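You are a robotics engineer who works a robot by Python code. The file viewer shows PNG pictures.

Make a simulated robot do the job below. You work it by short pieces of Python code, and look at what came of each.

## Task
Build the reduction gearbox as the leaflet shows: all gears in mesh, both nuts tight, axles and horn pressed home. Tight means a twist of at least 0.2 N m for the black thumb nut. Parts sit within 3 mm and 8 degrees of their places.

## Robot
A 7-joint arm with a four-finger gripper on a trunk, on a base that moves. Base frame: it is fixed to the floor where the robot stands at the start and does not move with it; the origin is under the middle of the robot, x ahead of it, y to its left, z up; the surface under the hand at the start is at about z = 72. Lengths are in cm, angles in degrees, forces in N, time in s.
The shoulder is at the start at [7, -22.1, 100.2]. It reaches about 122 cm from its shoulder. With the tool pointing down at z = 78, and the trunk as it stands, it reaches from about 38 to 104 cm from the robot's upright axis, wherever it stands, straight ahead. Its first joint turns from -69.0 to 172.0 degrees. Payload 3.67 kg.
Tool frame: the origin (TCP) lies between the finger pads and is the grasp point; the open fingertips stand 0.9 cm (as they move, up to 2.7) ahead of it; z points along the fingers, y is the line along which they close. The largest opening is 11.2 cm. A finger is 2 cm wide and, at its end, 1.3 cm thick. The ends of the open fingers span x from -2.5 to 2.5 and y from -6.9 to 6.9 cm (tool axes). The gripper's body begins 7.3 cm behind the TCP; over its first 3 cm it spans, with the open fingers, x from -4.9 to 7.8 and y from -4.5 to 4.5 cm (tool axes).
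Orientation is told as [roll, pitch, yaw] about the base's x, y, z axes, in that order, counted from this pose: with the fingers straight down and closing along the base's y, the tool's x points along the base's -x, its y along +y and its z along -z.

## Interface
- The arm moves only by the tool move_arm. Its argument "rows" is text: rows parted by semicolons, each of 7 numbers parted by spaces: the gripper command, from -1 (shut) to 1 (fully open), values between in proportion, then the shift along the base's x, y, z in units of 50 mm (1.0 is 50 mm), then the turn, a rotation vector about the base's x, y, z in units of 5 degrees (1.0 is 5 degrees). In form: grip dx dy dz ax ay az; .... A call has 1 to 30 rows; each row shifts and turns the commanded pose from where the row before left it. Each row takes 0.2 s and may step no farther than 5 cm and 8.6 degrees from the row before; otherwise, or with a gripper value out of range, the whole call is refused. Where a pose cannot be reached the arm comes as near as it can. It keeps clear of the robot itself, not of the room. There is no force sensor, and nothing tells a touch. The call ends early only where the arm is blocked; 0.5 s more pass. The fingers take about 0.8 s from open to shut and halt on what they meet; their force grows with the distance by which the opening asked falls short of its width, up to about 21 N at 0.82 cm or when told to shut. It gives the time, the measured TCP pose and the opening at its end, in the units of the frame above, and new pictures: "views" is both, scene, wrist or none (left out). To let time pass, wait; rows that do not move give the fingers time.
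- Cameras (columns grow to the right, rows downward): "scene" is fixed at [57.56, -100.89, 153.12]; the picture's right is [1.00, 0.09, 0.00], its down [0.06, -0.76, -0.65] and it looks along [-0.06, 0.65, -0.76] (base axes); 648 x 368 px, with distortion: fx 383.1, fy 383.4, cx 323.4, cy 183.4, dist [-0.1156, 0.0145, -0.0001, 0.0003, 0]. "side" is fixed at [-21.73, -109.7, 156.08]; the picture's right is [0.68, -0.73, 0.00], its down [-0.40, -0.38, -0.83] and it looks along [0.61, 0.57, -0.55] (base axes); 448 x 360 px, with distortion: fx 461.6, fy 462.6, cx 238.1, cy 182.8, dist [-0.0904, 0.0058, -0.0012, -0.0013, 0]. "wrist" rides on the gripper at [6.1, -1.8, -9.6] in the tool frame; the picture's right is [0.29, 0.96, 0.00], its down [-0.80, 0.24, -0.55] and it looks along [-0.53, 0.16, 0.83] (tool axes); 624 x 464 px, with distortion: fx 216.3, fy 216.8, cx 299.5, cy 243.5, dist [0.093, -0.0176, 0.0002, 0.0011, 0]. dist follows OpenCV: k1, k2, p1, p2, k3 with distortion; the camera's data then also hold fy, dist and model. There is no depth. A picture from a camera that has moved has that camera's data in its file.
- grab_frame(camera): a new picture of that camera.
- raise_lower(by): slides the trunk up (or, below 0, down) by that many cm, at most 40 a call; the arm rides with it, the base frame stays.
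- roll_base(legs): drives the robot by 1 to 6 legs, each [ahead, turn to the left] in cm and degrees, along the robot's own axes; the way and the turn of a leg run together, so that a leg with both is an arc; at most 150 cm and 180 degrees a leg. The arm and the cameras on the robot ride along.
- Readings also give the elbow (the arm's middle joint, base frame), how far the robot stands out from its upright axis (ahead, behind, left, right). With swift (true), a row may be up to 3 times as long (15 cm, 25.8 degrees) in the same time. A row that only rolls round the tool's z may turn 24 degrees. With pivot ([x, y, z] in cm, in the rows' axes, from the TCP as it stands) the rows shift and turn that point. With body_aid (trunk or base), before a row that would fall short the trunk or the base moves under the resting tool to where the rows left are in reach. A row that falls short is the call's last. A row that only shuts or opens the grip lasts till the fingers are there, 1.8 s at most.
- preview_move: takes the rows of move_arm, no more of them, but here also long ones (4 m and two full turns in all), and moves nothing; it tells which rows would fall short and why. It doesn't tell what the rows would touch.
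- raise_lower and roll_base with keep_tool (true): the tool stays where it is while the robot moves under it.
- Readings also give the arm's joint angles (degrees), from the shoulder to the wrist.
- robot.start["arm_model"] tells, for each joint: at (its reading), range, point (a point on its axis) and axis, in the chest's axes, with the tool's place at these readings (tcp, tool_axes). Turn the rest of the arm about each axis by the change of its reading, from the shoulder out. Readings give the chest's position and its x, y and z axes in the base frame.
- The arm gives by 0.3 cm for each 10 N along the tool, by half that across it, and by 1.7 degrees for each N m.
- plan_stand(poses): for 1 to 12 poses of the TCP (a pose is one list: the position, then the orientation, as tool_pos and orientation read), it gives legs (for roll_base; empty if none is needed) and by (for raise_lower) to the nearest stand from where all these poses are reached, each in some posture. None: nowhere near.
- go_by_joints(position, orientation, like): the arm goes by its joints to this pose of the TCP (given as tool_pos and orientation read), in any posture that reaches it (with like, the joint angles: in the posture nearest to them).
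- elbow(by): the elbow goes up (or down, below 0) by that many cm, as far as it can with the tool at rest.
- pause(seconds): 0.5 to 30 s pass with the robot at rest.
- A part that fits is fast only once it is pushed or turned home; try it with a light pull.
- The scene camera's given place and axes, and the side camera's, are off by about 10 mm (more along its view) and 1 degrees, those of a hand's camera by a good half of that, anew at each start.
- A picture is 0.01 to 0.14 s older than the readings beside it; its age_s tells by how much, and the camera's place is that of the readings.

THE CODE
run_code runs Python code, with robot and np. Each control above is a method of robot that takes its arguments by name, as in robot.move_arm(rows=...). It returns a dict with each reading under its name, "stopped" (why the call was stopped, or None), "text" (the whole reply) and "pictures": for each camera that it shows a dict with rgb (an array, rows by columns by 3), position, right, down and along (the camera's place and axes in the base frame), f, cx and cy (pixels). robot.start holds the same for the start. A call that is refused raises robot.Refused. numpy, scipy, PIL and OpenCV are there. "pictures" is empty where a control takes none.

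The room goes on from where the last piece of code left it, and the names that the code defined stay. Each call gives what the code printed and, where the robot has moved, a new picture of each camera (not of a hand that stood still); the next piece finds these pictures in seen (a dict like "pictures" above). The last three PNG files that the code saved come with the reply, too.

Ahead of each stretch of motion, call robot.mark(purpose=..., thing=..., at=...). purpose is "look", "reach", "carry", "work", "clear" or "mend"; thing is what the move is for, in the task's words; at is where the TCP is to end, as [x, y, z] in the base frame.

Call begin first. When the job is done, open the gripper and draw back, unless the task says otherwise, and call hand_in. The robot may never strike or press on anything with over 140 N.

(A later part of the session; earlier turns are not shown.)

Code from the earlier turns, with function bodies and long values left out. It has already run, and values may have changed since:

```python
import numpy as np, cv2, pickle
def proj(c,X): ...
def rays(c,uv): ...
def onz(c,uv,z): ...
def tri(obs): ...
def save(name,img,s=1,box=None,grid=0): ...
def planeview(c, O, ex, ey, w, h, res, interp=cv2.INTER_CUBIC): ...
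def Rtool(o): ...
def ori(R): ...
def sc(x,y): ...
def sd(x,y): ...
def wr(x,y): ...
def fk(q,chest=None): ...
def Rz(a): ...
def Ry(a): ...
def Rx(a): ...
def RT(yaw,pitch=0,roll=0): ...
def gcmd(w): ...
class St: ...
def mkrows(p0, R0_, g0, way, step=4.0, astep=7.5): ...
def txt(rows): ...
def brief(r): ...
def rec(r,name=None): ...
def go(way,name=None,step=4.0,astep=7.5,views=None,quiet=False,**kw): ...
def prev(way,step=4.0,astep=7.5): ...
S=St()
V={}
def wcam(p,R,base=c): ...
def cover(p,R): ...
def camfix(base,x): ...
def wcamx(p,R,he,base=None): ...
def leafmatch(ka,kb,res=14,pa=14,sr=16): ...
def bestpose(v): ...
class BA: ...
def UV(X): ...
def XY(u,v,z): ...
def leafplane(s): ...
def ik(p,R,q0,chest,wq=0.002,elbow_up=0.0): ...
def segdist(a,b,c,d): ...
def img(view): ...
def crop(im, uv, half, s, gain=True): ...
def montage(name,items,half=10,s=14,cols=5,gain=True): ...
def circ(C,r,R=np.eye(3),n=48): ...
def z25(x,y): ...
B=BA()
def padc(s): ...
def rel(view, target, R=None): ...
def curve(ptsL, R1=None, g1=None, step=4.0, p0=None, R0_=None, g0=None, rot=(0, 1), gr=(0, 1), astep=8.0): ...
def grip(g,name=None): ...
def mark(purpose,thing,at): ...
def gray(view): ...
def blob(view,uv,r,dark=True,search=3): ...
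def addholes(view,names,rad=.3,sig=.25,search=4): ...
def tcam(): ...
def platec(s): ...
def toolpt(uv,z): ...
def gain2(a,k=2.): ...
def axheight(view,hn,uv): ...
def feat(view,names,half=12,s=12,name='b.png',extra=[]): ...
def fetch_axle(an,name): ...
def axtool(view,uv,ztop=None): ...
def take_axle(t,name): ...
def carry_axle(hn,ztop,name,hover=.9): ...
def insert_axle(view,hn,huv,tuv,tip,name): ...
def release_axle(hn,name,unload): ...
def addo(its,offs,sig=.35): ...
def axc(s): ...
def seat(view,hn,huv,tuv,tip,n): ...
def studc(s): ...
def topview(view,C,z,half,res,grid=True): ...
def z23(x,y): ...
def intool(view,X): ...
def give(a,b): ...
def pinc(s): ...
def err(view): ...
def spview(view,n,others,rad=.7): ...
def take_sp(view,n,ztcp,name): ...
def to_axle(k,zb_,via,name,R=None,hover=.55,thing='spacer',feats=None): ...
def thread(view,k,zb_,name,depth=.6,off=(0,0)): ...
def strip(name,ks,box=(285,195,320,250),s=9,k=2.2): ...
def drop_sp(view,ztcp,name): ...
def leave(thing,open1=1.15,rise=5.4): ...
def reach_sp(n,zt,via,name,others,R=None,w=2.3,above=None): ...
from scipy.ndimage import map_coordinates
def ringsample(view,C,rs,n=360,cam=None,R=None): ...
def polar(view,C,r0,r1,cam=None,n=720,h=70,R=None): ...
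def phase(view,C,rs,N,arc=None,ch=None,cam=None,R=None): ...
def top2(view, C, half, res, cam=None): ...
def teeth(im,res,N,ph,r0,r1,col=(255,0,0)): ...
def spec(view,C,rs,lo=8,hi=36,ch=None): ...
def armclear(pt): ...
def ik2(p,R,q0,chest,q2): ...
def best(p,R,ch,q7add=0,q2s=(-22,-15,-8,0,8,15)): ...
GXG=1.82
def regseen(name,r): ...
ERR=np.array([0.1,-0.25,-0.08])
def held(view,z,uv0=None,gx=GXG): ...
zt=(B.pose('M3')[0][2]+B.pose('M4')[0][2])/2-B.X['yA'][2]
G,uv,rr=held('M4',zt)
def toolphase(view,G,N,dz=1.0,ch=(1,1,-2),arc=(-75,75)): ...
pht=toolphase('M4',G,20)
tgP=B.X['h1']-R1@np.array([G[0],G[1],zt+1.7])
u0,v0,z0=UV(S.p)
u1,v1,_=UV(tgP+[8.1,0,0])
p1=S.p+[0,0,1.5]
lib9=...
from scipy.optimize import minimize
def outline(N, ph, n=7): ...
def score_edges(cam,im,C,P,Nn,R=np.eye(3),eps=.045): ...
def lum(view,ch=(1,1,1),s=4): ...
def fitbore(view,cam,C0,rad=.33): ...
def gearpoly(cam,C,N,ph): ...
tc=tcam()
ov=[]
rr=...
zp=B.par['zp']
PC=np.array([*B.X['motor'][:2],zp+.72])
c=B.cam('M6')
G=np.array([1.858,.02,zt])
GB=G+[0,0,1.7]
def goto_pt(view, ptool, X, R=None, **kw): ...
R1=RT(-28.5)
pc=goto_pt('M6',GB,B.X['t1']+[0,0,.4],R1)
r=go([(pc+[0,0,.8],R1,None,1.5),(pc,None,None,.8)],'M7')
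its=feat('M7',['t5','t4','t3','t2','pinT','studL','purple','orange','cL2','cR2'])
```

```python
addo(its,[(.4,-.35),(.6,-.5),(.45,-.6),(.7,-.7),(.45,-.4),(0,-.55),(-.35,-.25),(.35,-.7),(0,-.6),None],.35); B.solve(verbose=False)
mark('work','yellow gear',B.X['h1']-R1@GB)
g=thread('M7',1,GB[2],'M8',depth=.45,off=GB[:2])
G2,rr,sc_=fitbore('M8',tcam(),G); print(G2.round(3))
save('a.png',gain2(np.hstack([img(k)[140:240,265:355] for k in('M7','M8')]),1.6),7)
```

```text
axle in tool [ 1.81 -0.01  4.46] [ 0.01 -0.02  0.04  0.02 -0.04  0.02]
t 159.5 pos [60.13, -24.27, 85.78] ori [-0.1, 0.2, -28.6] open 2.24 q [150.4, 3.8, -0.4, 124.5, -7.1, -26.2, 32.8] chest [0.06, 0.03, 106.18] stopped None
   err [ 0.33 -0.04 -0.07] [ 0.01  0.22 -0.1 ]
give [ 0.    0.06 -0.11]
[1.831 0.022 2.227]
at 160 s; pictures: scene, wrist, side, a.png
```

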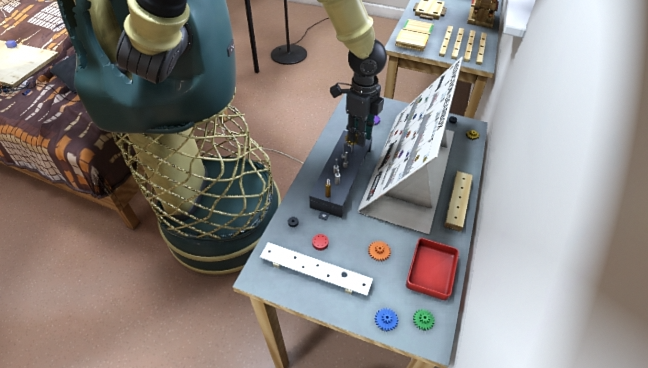

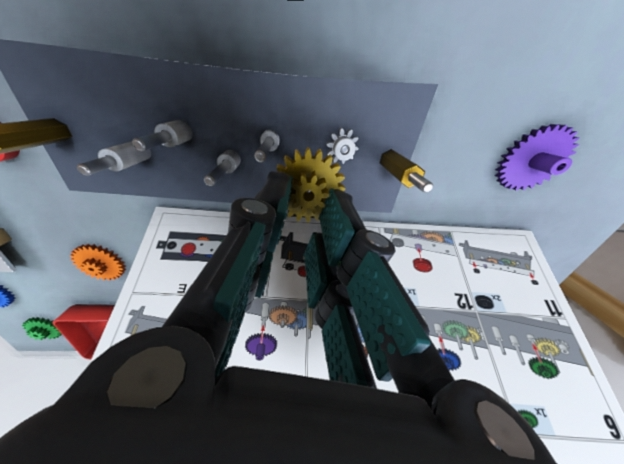

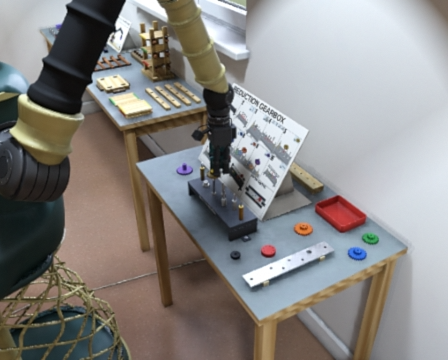

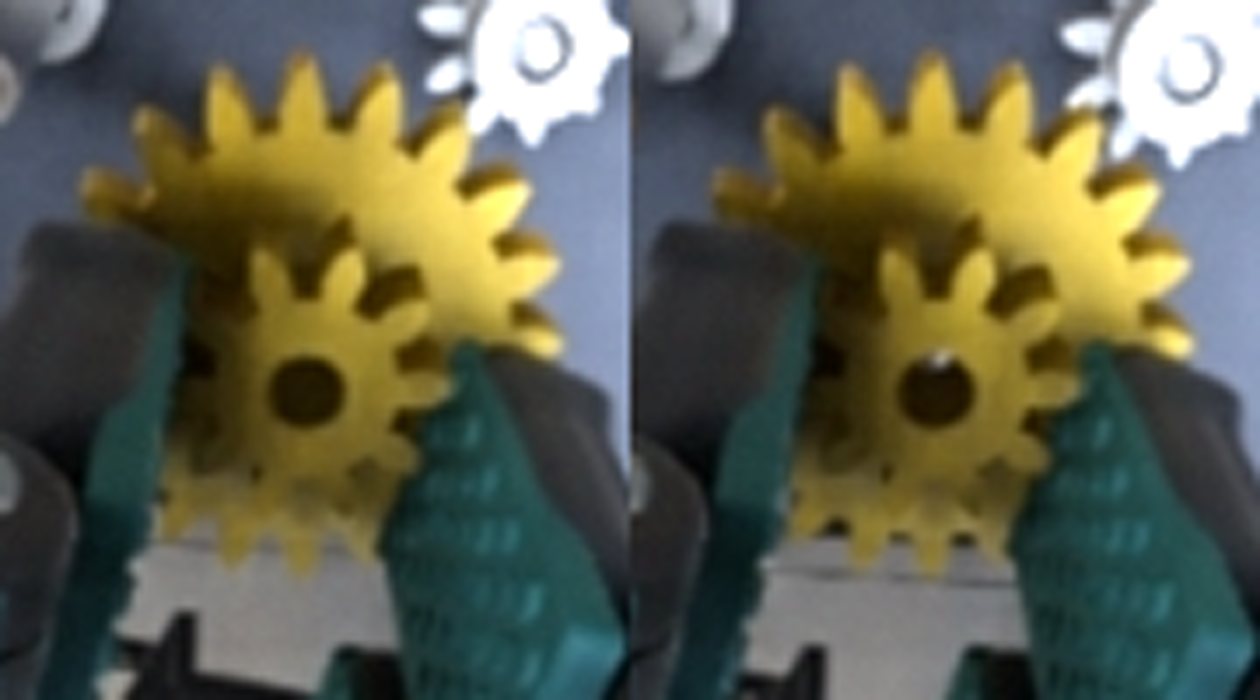

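```python
g=drop_sp('M8',zp+GB[2]+.95,'M9')
G2,rr,sc_=fitbore('M9',tcam(),G); print(G2.round(3), B.pose('M9')[0][2]-zp-GB[2])
save('a.png',gain2(img('M9')[125:235,255:375],1.5),10)
```

```text
t 160.7 pos [60.06, -24.35, 81.92] ori [-0.1, 0.2, -28.6] open 2.24 q [146.3, 3.7, -0.6, 124.5, -7.1, -22.1, 32.6] chest [0.07, 0.03, 106.18] stopped None
   err [ 0.26 -0.12 -0.2 ] [ 0.01  0.22 -0.1 ]
give [-0.04 -0.03 -0.09]
[1.844 0.006 2.227] 0.8624068349865324
at 161 s; pictures: scene, wrist, side, a.png
```

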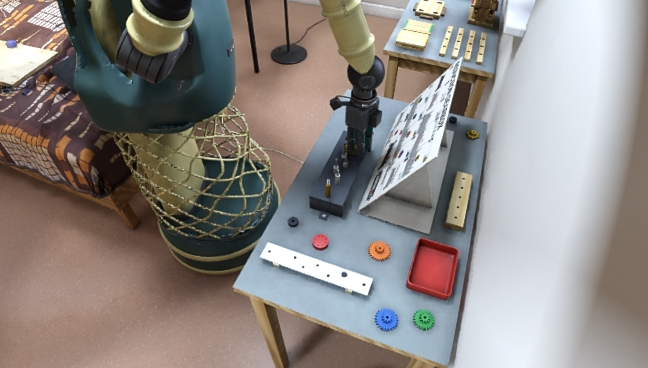

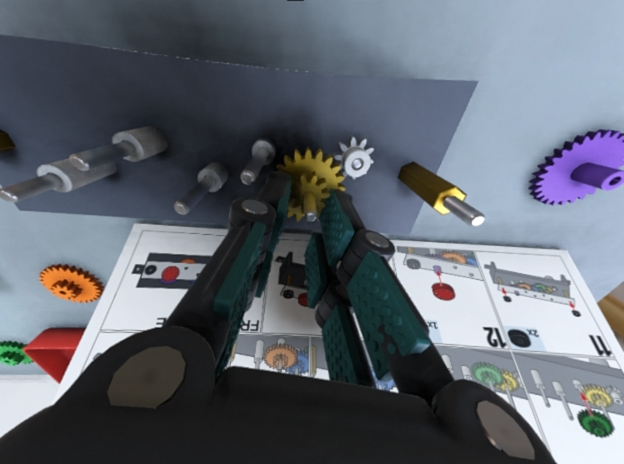

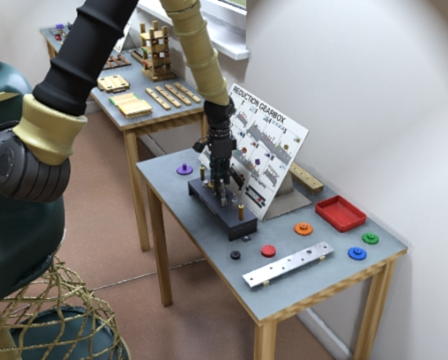

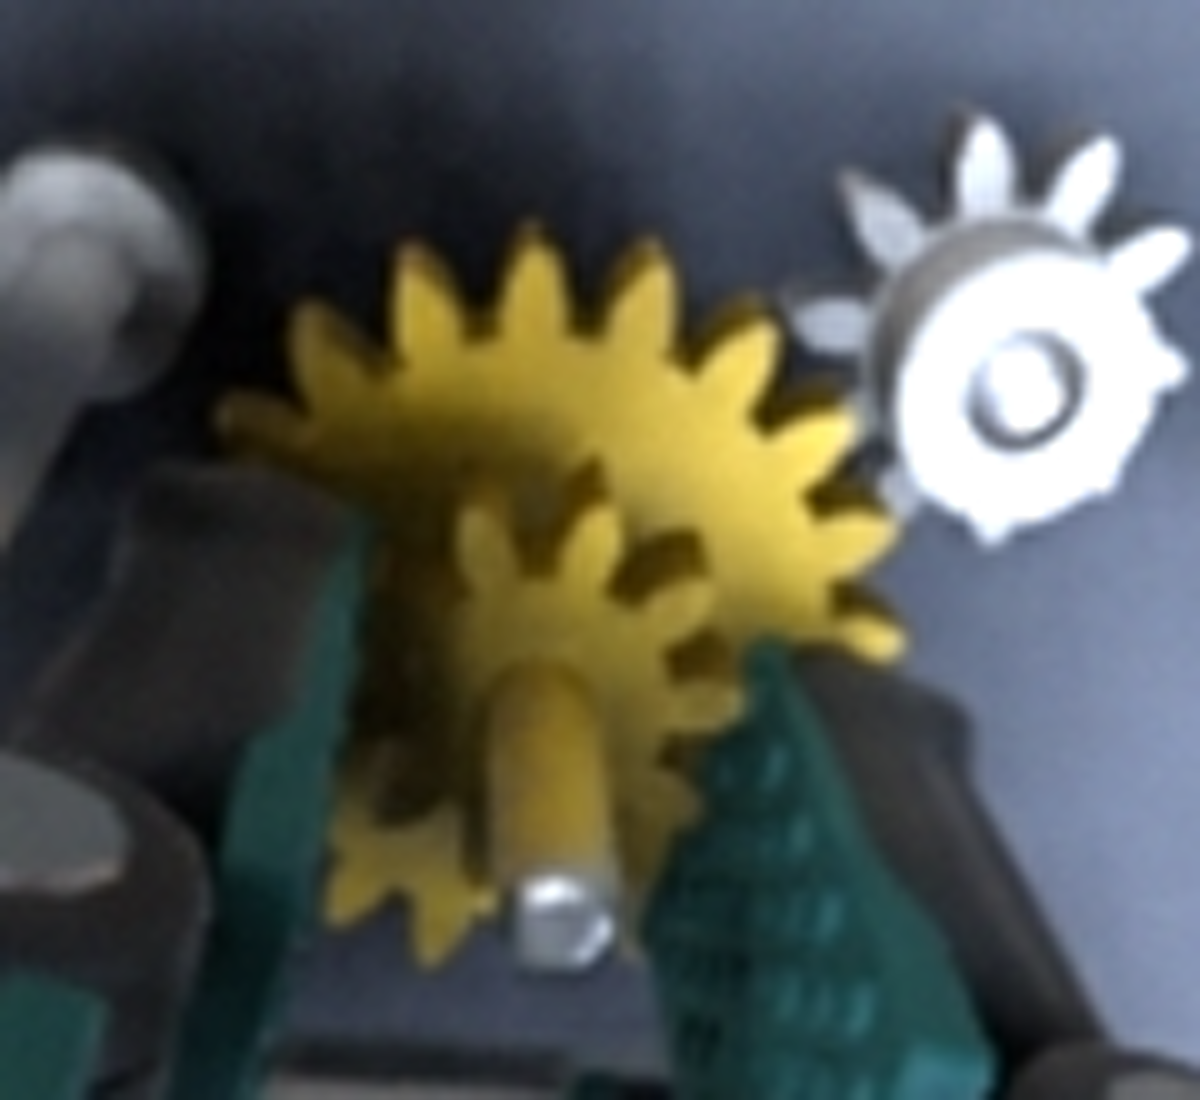

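```python
r=go([(S.p+[0,0,-.75],None,None,.2)],'M10'); print('give',give('M10','M9'),B.pose('M10')[0][2]-zp-GB[2])
G2,rr,sc_=fitbore('M10',tcam(),G); print(G2.round(3))
save('a.png',gain2(np.hstack([img(k)[135:235,265:375] for k in('M9','M10')]),1.5),7)
```

```text
t 161.7 pos [60.15, -24.4, 81.16] ori [-0.1, 0.2, -28.6] open 2.24 q [145.5, 3.6, -0.7, 124.4, -7.1, -21.3, 32.6] chest [0.05, 0.03, 106.18] stopped None
   err [ 0.35 -0.17 -0.21] [ 0.01  0.22 -0.1 ]
give [ 0.04 -0.04  0.03] 0.1389082694228163
[2.098 0.114 2.227]
at 162 s; pictures: scene, wrist, side, a.png
```

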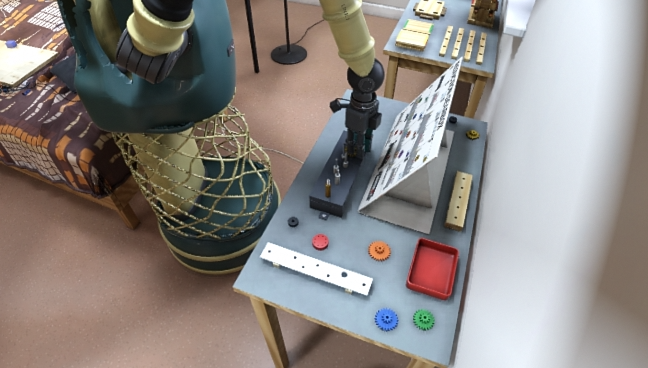

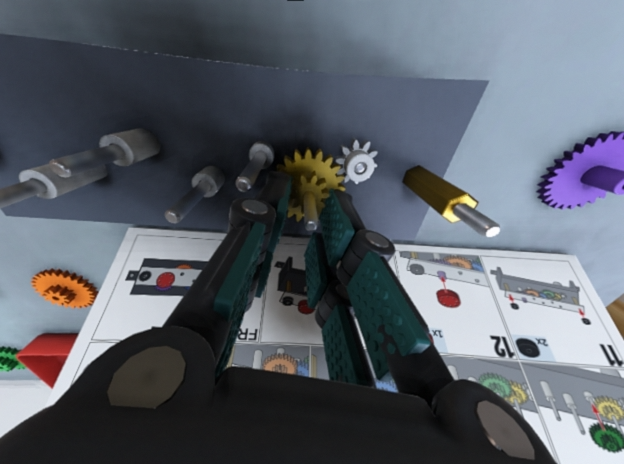

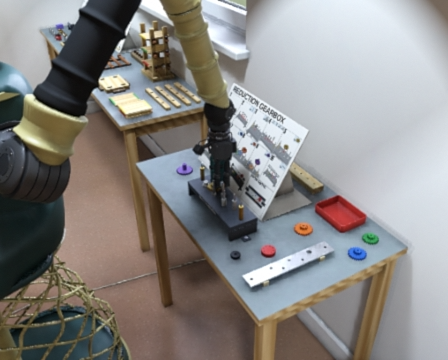

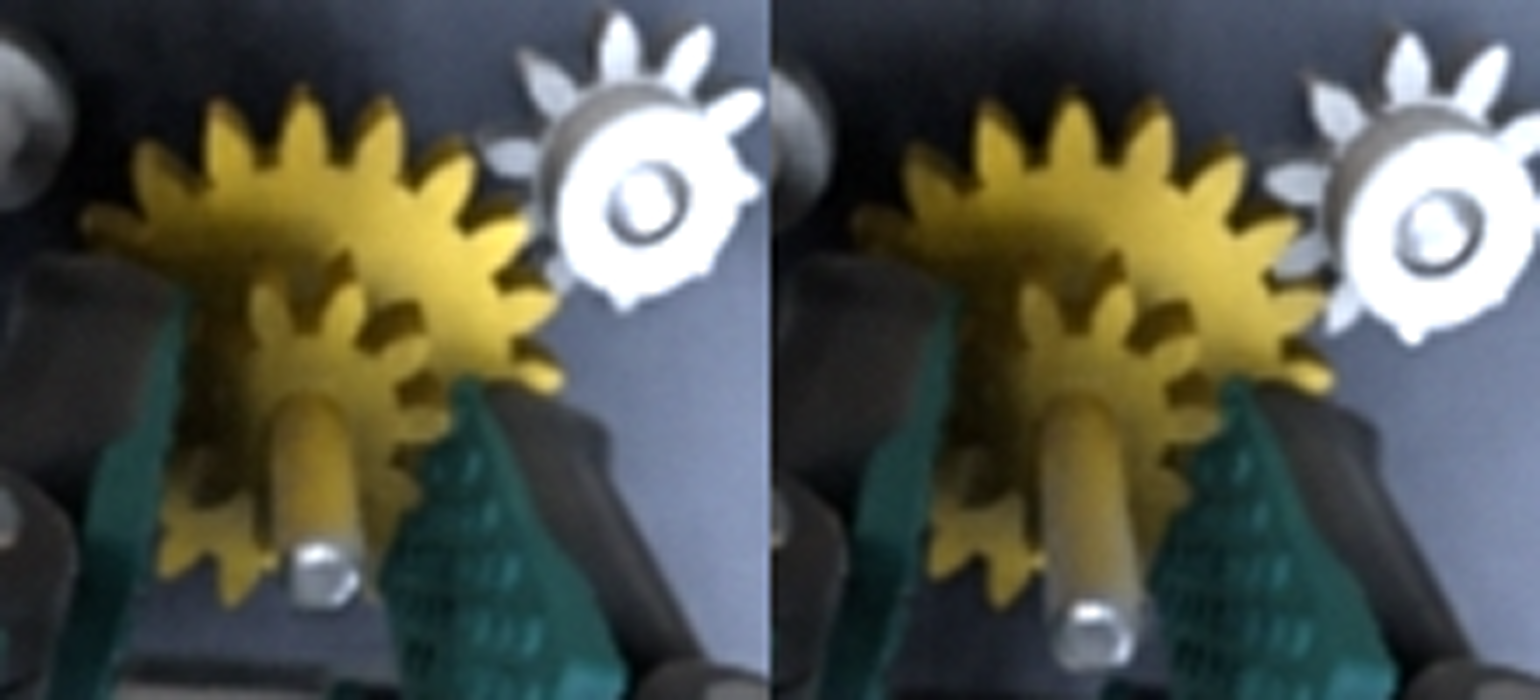

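```python
def leave_gear(thing,name,w=2.7,rise=6.3):
    p0=S.p.copy(); mark('clear',thing,p0+[0,0,rise])
    return go([(None,None,gcmd(w)),(None,None,None),(p0+[0,0,rise-2],None,None,2.3),(p0+[0,0,rise],None,gcmd(3.2),2.3)],name)
r=leave_gear('yellow gear','M11')
its=feat('M11',['t5','t4','t3','t2','t1','pinT','studL','purple','orange','cL2'])
```

```text
t 163.9 pos [60.07, -24.52, 87.57] ori [0.0, 0.1, -28.6] open 3.16 q [152.3, 3.8, -0.7, 124.3, -6.5, -28.1, 32.0] chest [0.01, 0.03, 106.18] stopped None
   err [ 0.27 -0.29 -0.1 ] [ 0.05  0.09 -0.1 ]
at 164 s; pictures: scene, wrist, side, b.png
```

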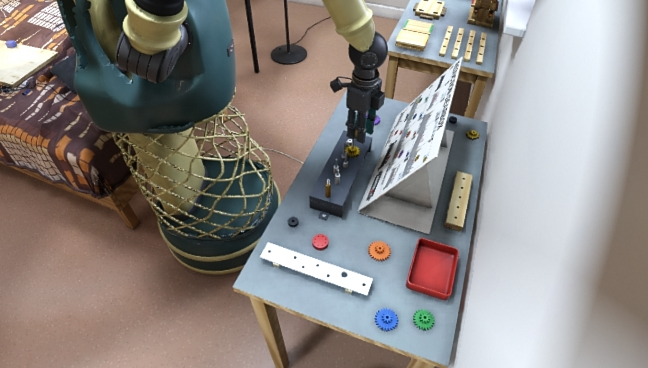

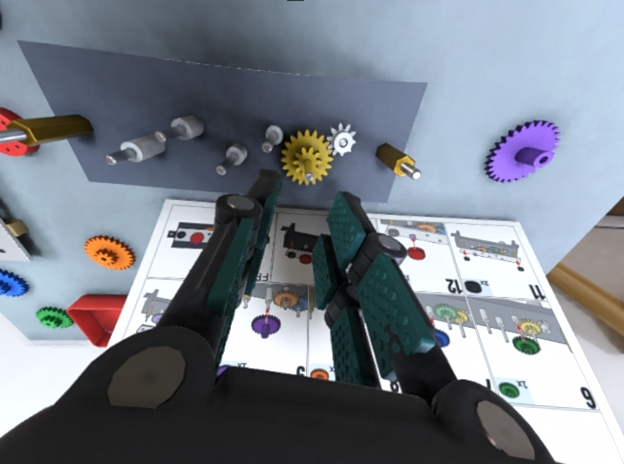

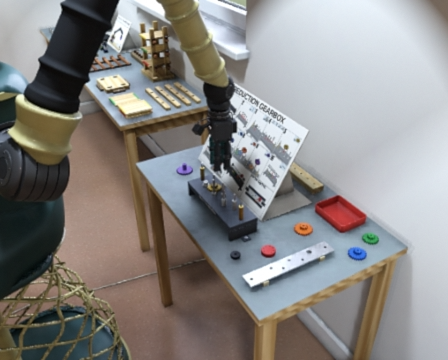

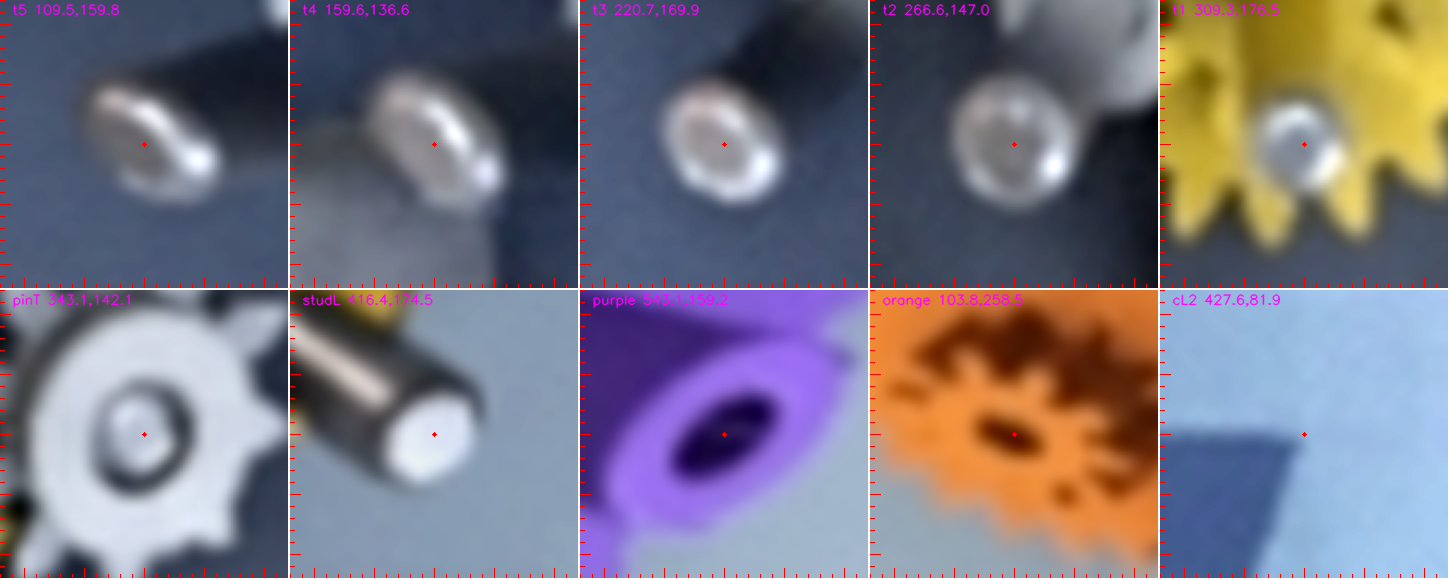

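```python
addo(its,[(-.9,.4),(-.9,.4),(-.7,.1),(-.3,.1),(-.6,.2),(-.2,.3),(-.3,.3),(0,.3),(-.3,.3),(.1,.1)],.35); B.solve(verbose=False); zp=B.par['zp']
NW={1:20,2:22,3:24,4:26,5:27}
def seatcheck(view,k,ch,name='a.png'):
    c=B.cam(view); C=B.X['h%d'%k]+[0,0,.82*(k-1)]; N=NW[k]
    pw=phase(view,C+[0,0,.7],[N/10,N/10+.1],N,ch=ch); pp=phase(view,C+[0,0,1.7],[1.0,1.08],10)
    cand=pw[0]+360/N*np.arange(N); dd=(cand-pp[0]+18)%36-18; pp2=cand[np.abs(dd).argmin()]%36
    print('wheel',np.round(pw,2),'pinion',np.round(pp,2),'pinion from wheel',round(pp2,2))
    montage(name,[('raw',view,proj(c,C+[0,0,1])[0]),('fit',view,proj(c,C+[0,0,1])[0],[gearpoly(c,C+[0,0,.7],N,pw[0])]+([gearpoly(c,C+[0,0,1.7],10,pp2)] if k<5 else []))],half=48,s=7.5)
    return pw[0],pp2
pw1,pp1=seatcheck('M11',1,(1,1,-1))
def need(k,phA):
    d=B.X['h%d'%k]-B.X['h%d'%(k-1)]; th=np.degrees(np.arctan2(d[1],d[0])); N=NW[k]
    return (th+180-(180-10*(th-phA))/N)%(360/N)
def fclear(k,yaw,gx,w=2.7):
    R=RT(yaw); p=B.X['h%d'%k]-gx*R[:,0]; out=[]
    for n,rad in [('h%d'%j,.3) for j in range(1,6) if j!=k]+[('studL',.62),('studR',.62)]:
        t=R.T@(B.X[n]-p); dx=max(abs(t[0])-2.52,0); dy=max(abs(t[1])-(w/2+1.3),0); out.append(np.hypot(dx,dy)-rad)
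    return min(out)
def options(k,n,phw,php,phA,gx):
    nd=need(k,phA); N=NW[k]; res=[]
    for yp in (php+18-90)%36+36*np.arange(-3,4):
        for yl in yp+((nd-phw)%(360/N))+360/N*np.arange(-14,14):
            if -70<yl<50 and -75<yp<75: res.append((round(fclear(k,yl,gx),2),round(yp,1),round(yl,1)))
    res.sort(reverse=True); print('need',round(nd,2),[tuple(map(float,x)) for x in res[:8]])
for v in('M0','G0','start'): print(v,phase(v,B.X['green']-[0,0,1],[2.2,2.3],22,ch=(-1,2,-1)),phase(v,B.X['green'],[1,1.08],10))
options(2,'green',16.2,29.3,pp1,-1.85)
```

```text
wheel [ 7.1  37.44] pinion [ 6.38 40.4 ] pinion from wheel 7.1
M0 (np.float64(15.678268389829014), np.float64(1.8809211650278943)) (np.float64(28.43640952637494), np.float64(18.480772248121923))
G0 (np.float64(15.741771782019512), np.float64(4.297670473159764)) (np.float64(28.055579657499113), np.float64(30.559515553844015))
start (np.float64(15.850086903542605), np.float64(2.0167037615738344)) (np.float64(29.20280540216932), np.float64(21.32586917123536))
need 4.13 [(0.64, 29.3, -15.5), (0.56, 65.3, -12.2), (0.5, -6.7, -18.8), (0.44, -6.7, 14.0), (0.44, -42.7, 10.7), (0.43, 29.3, 17.2), (0.41, 65.3, 20.5), (0.41, 65.3, 4.1)]
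at 164 s; pictures: a.png
```

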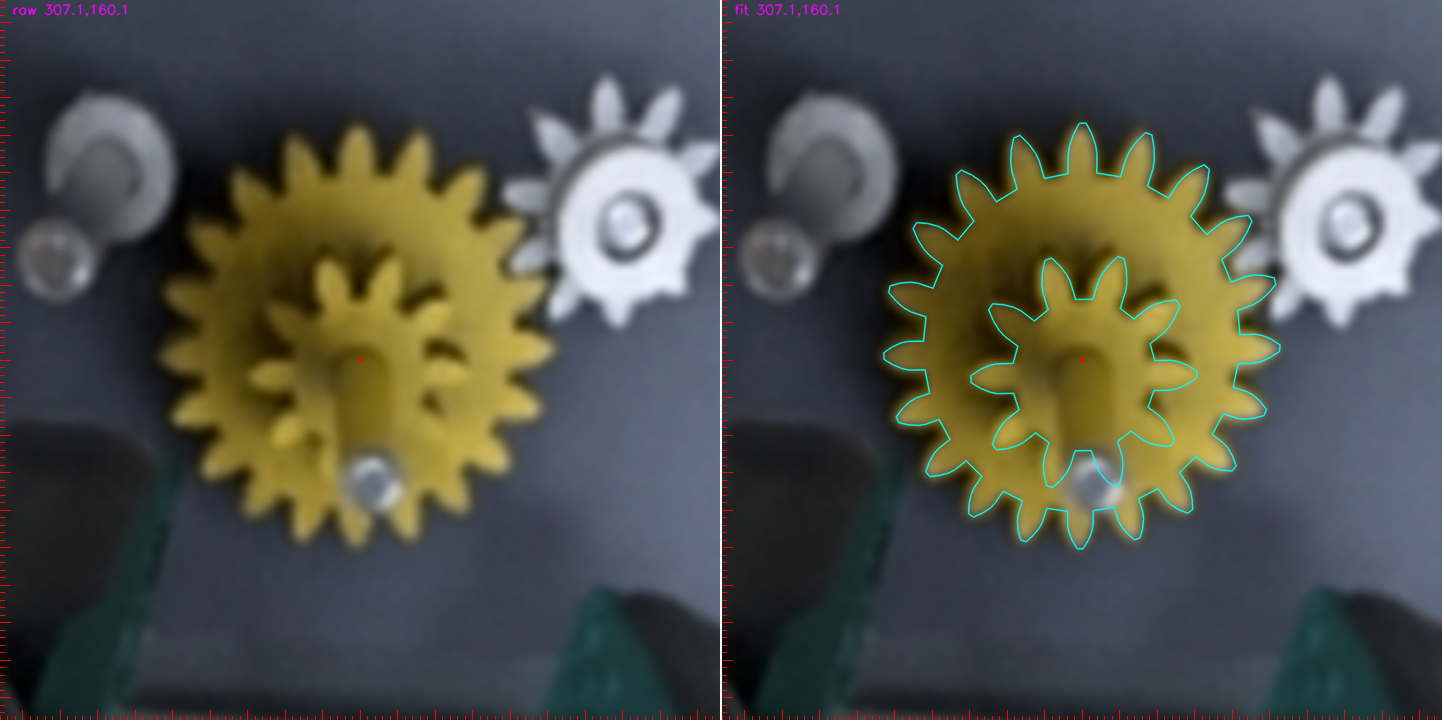

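```python
GXF=-1.82
def reach_gear(n,yaw,gx,via,name,thing,others):
    R=RT(yaw); tg=B.X[n]-gx*R[:,0]+[0,0,2.66-.62]; mark('reach',thing,tg); pc=tg-ERR+[0,0,1.0]
    r=go(curve(via+[pc+[0,0,2.0]],R1=R,g1=gcmd(3.2),step=3.8,rot=(.1,.8))+[(pc,None,None,2.0)],name)
    return feat(name,[n]+others)
ERR=np.array([0.3,-0.25,-0.12])
its=reach_gear('green',-7.2,GXF,[XY(65.3,-16,88.3),XY(69,-29,88),XY(80,-39.5,85.5),XY(89,-44.2,81)],'N0','green gear',['blue','orange','plate_end','plate_big'])
save('a.png',gain2(img('N0'),1.5),7,(230,170,370,290),grid=10)
```

```text
t 167.9 pos [74.87, -68.0, 76.69] ori [0.0, 0.2, -7.4] open 3.16 q [130.6, 38.9, -7.4, 78.5, -25.3, -46.6, -10.3] chest [0.12, -0.09, 106.23] stopped None
   err [ 0.46 -0.03 -0.06] [ 0.03  0.2  -0.2 ]
at 168 s; pictures: scene, wrist, side, b.png, a.png
```

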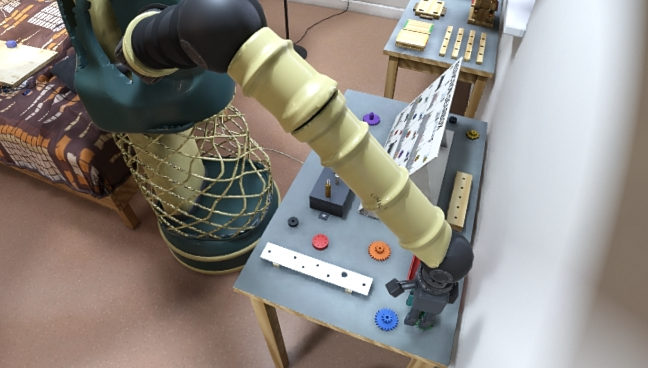

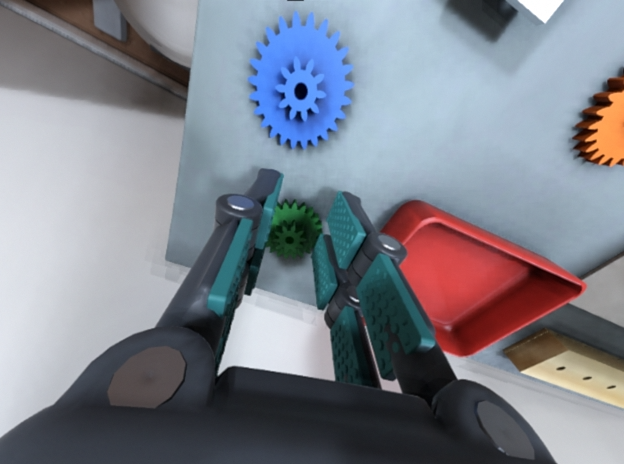

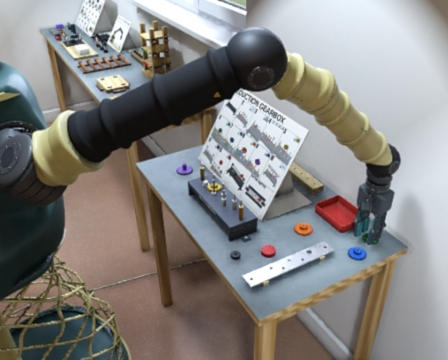

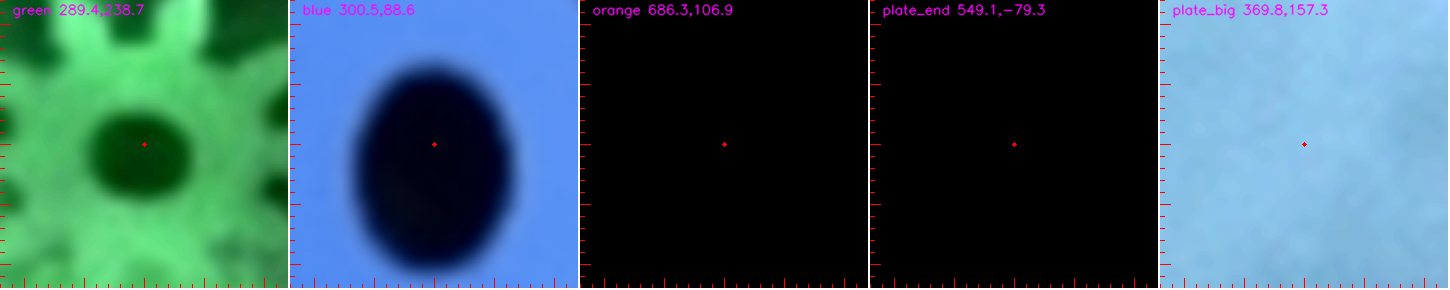

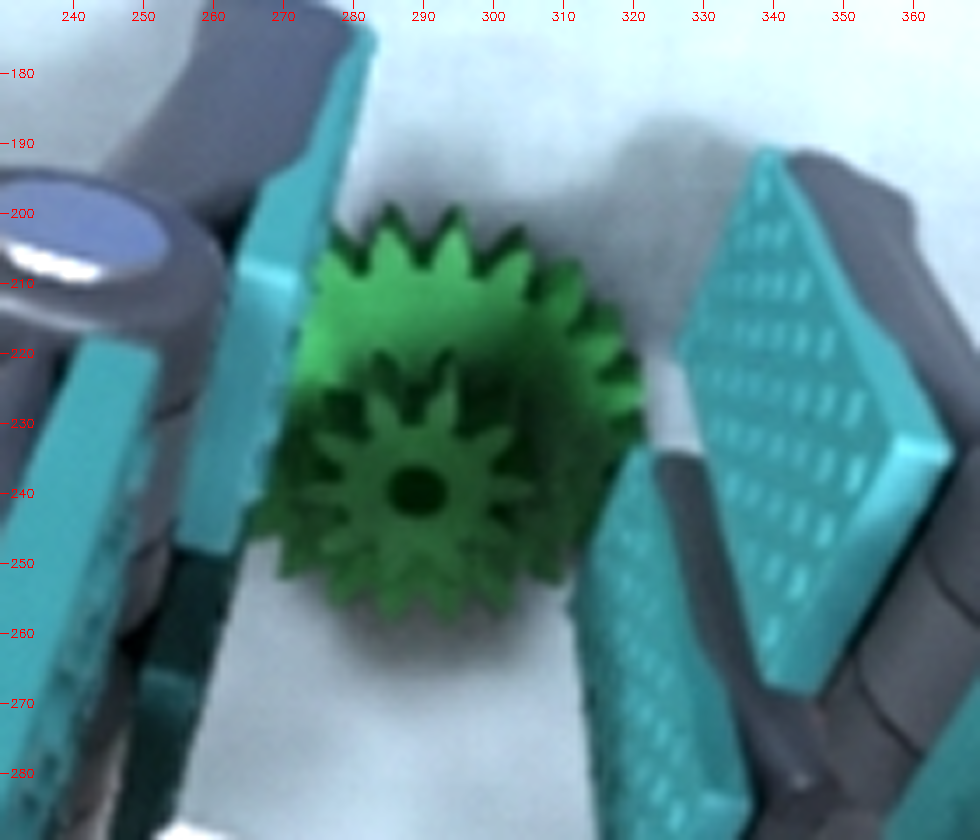

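```python
addo(its,[(-.35,1.0),(-.1,2.0)],.25)
B.par['zg']=73.58
def gearc(s): return np.array([s.X[n][2]-s.par['zg'] for n in('yA','yB','green','blue','orange')])/.02
B.extra.append(gearc); B.solve(verbose=False); print(B.par['zg'],B.par['zp'],B.he.round(3)); zp=B.par['zp']
print('green',phase('N0',B.X['green'],[1,1.08],10),phase('N0',B.X['green']-[0,0,1],[2.2,2.3],22,arc=(140,260)))
print('blue',phase('N0',B.X['blue'],[1,1.08],10),phase('N0',B.X['blue']-[0,0,1],[2.4,2.5],24,ch=(-1,0,1)))
def take_gear(view,n,gx,name,depth=.65):
    t=intool(view,B.X[n]); print('in tool',t.round(2)); p,R=B.pose(view)
    d=S.R@np.array([t[0]-gx,t[1],0]); d[2]=B.X[n][2]-depth+2.66-p[2]
    go([(S.p+d,None,gcmd(2.95),.5),(None,None,None)],name+'a'); grip(-1,name)
    zt=(B.pose(name+'a')[0][2]+B.pose(name)[0][2])/2-B.X[n][2]
    G,rr,sc_=fitbore(name,tcam(),np.array([gx,0,zt])); print('held',G.round(3),rr,sc_); return G
def showheld(views,G,N,ph):
    tc=tcam(); montage('a.png',[(k,k,proj(tc,G+[0,0,.8])[0],[proj(tc,circ(G,.32)),gearpoly(tc,G,10,ph),gearpoly(tc,G+[0,0,1],N,ph)]) for k in views],half=40,s=6,cols=3)
G=take_gear('N0','green',GXF,'N1')
print(phase('N1',G,[1,1.08],10,cam=tcam()),phase('N1',G+[0,0,1],[2.2,2.3],22,arc=(330,40),cam=tcam()))
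showheld(['N1a','N1'],G,22,0)
```

```text
73.57112276458341 77.14874198147173 [0.125 0.015 0.314 1.008 0.107 0.113]
green (np.float64(28.583003013119278), np.float64(13.572409414134365)) (np.float64(14.893863520645525), np.float64(13.901284206843986))
blue (np.float64(20.366177017890685), np.float64(55.700699623094906)) (np.float64(14.357774726860285), np.float64(30.183815842222486))
in tool [-1.85 -0.12  3.08]
t 168.8 pos [74.63, -68.09, 75.56] ori [0.0, 0.2, -7.4] open 2.96 q [129.5, 39.1, -7.1, 78.2, -25.1, -46.0, -10.5] chest [0.14, -0.1, 106.23] stopped None
   err [ 0.2   0.   -0.12] [ 0.03  0.2  -0.2 ]
t 169.4 pos [74.63, -68.05, 75.61] ori [0.1, 0.2, -7.4] open 2.23 q [129.5, 39.2, -7.0, 78.2, -25.1, -46.0, -10.5] chest [0.12, -0.08, 106.23] stopped None
held [-1.891  0.011  2.051] 0.285 0.83
(np.float64(1.8356185513668315), np.float64(9.08365663870961)) (np.float64(9.292669578510706), np.float64(15.111445451818977))
at 169 s; pictures: scene, wrist, side, a.png
```

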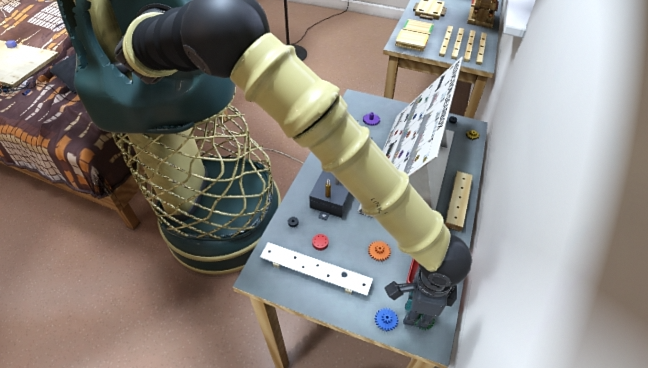

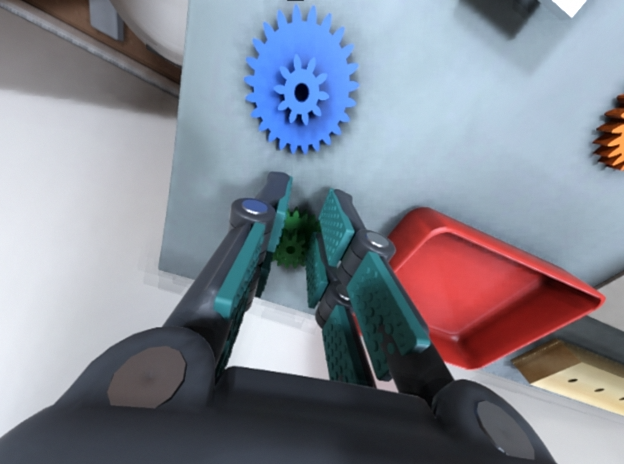

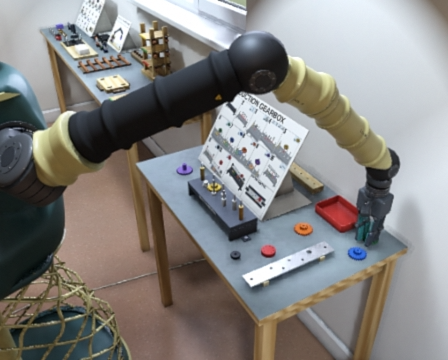

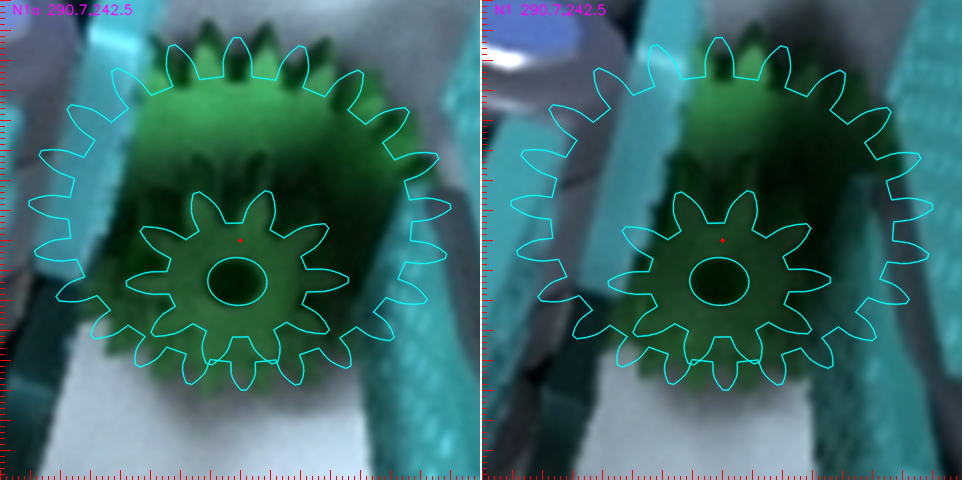

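```python
def carry_gear(k,G,yaw,via,name,thing,feats,H=1.7):
    R=RT(yaw); GB=G+[0,0,H]; mark('carry',thing,B.X['h%d'%k]+[0,0,.82*(k-1)]-R@GB)
    pc=B.X['t%d'%k]+[0,0,.45]-R@GB-ERR; p1=S.p+[0,0,1.2]
    r=go([(p1,None,None,1.2)]+curve(via+[pc+[0,0,1.3]],p0=p1,R1=R,step=3.8,rot=(.1,.85))+[(pc,None,None,1.3)],name)
    G2,rr,sc_=fitbore(name,tcam(),G); print('held',G2.round(3),rr,sc_)
    return feat(name,feats),G2
ERR=np.array([0.28,-0.2,-0.1]); u0,v0,z0=UV(S.p)
its,G2=carry_gear(2,G,-18.8,[XY(u0-1.5,v0+1,82),XY(78,-38.5,87.5),XY(67,-28,89.5),XY(61,-16,89.5)],'N2','green gear',['t5','t4','t3','t2','t1','pinT','studL','purple','orange','cL2'])
showheld(['N1','N2'],G,22,0)
```

```text
t 174.0 pos [54.4, -25.08, 86.55] ori [-0.1, 0.2, -18.8] open 2.23 q [155.1, 5.7, -0.8, 132.0, -12.3, -23.6, 27.1] chest [0.03, -0.01, 106.11] stopped None
   err [ 0.3  -0.18 -0.19] [-0.03  0.22  0.  ]
held [-1.89   0.011  2.051] 0.271 0.97
at 174 s; pictures: scene, wrist, side, b.png, a.png
```

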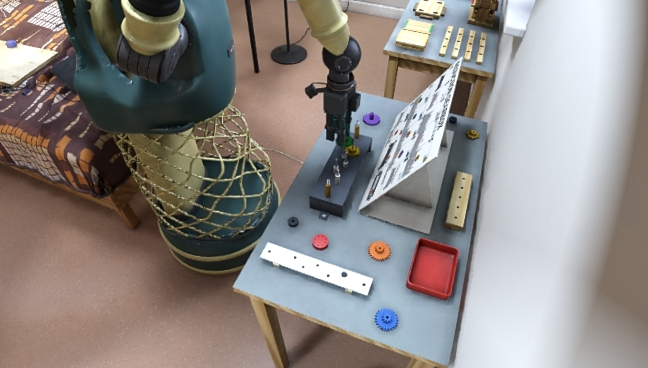

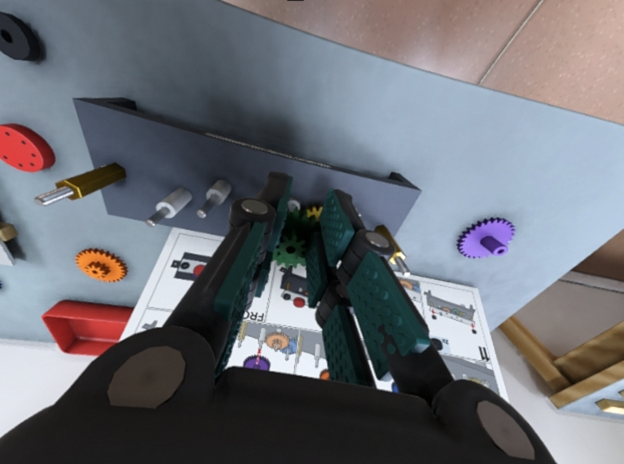

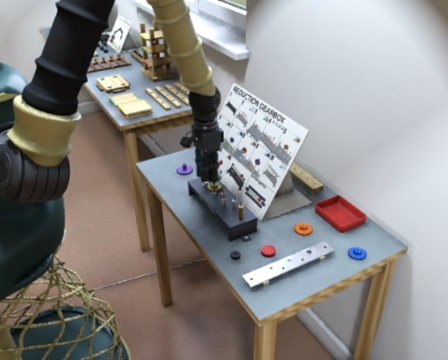

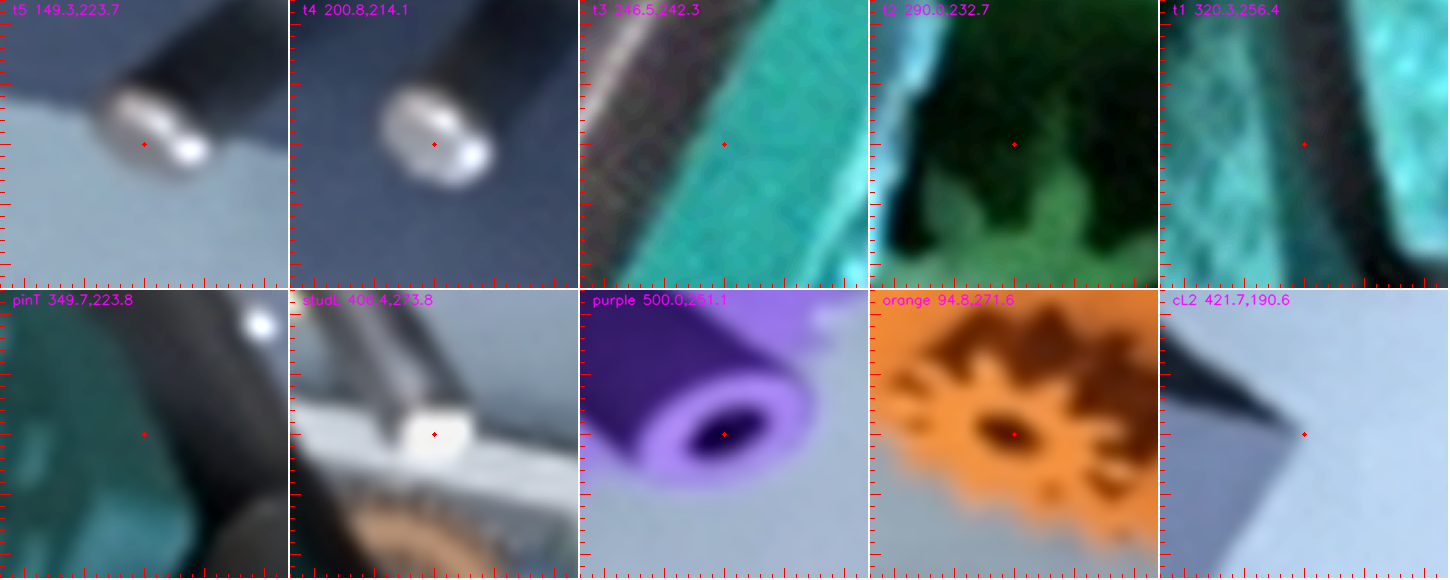

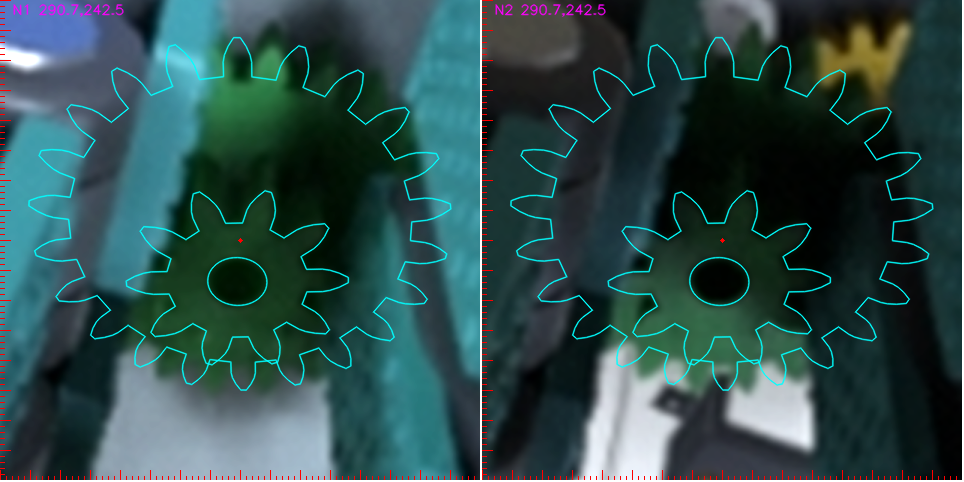

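```python
addo(its,[(-.4,-.1),(-.5,-.15),None,None,None,None,(.2,.1),(.3,-.1),(-.5,0),(0,0)],.4); B.solve(verbose=False)
GB=G2+[0,0,1.7]; mark('work','green gear',B.X['h2']+[0,0,.82]-S.R@GB)
g=thread('N2',2,GB[2],'N3',depth=.45,off=GB[:2])
G3,rr,sc_=fitbore('N3',tcam(),G2); print(G3.round(3))
def pair(ks,box=(255,200,335,275),k=2.2,s=9): save('a.png',gain2(np.hstack([img(v)[box[1]:box[3],box[0]:box[2]] for v in ks]),k),s)
pair(['N2','N3'])
```

```text
axle in tool [-1.95 -0.08  4.16] [ 0.02  0.01 -0.03  0.    0.    0.01]
t 175.0 pos [54.46, -25.16, 86.05] ori [0.0, 0.2, -18.8] open 2.23 q [154.2, 5.7, -1.0, 131.9, -12.4, -22.7, 27.0] chest [0.11, 0.08, 106.14] stopped None
   err [ 0.33 -0.15  0.16] [ 0.06  0.19 -0.  ]
give [0.08 0.   0.31]
[-1.891  0.013  2.051]
at 175 s; pictures: scene, wrist, side, a.png
```

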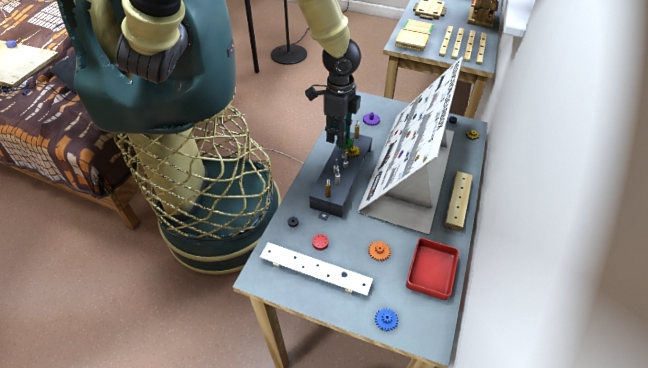

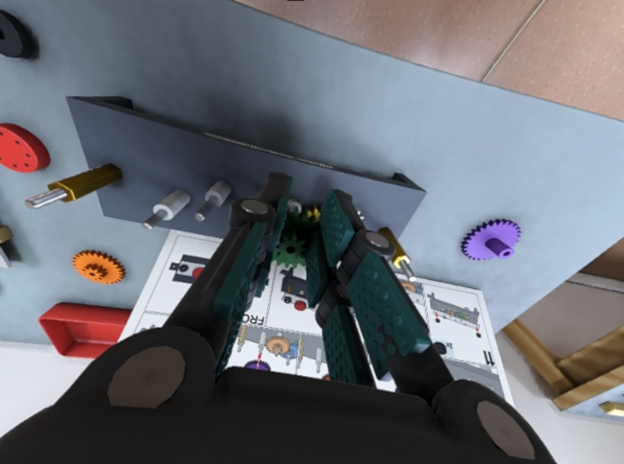

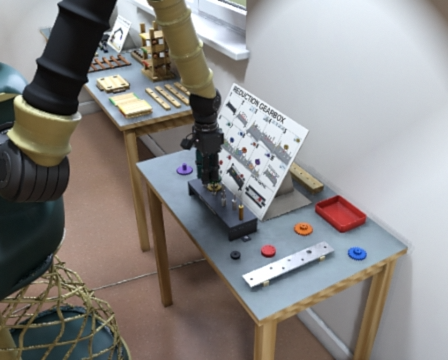

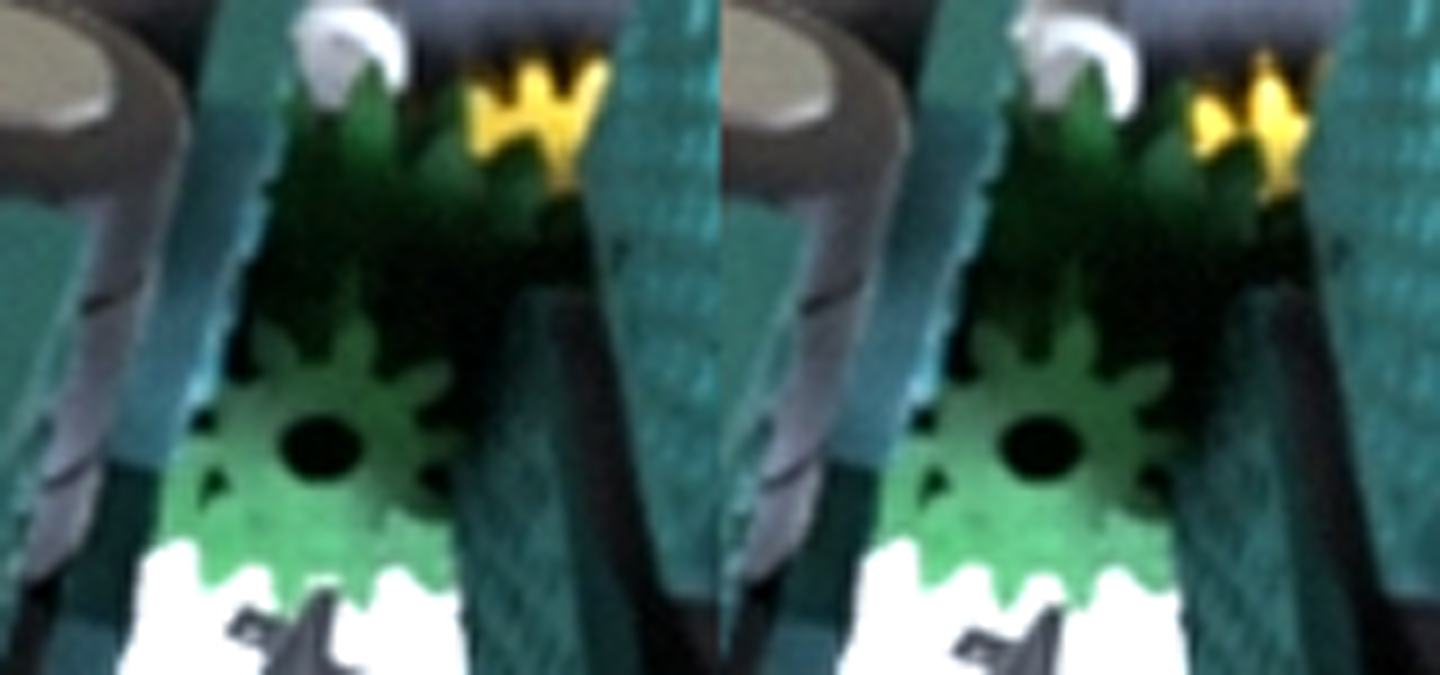

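```python
its=feat('N3',['t5','t4','studR','cR2','cR1','studL','purple','orange','cL2','nut1'])
```

```text
at 175 s; pictures: b.png
```

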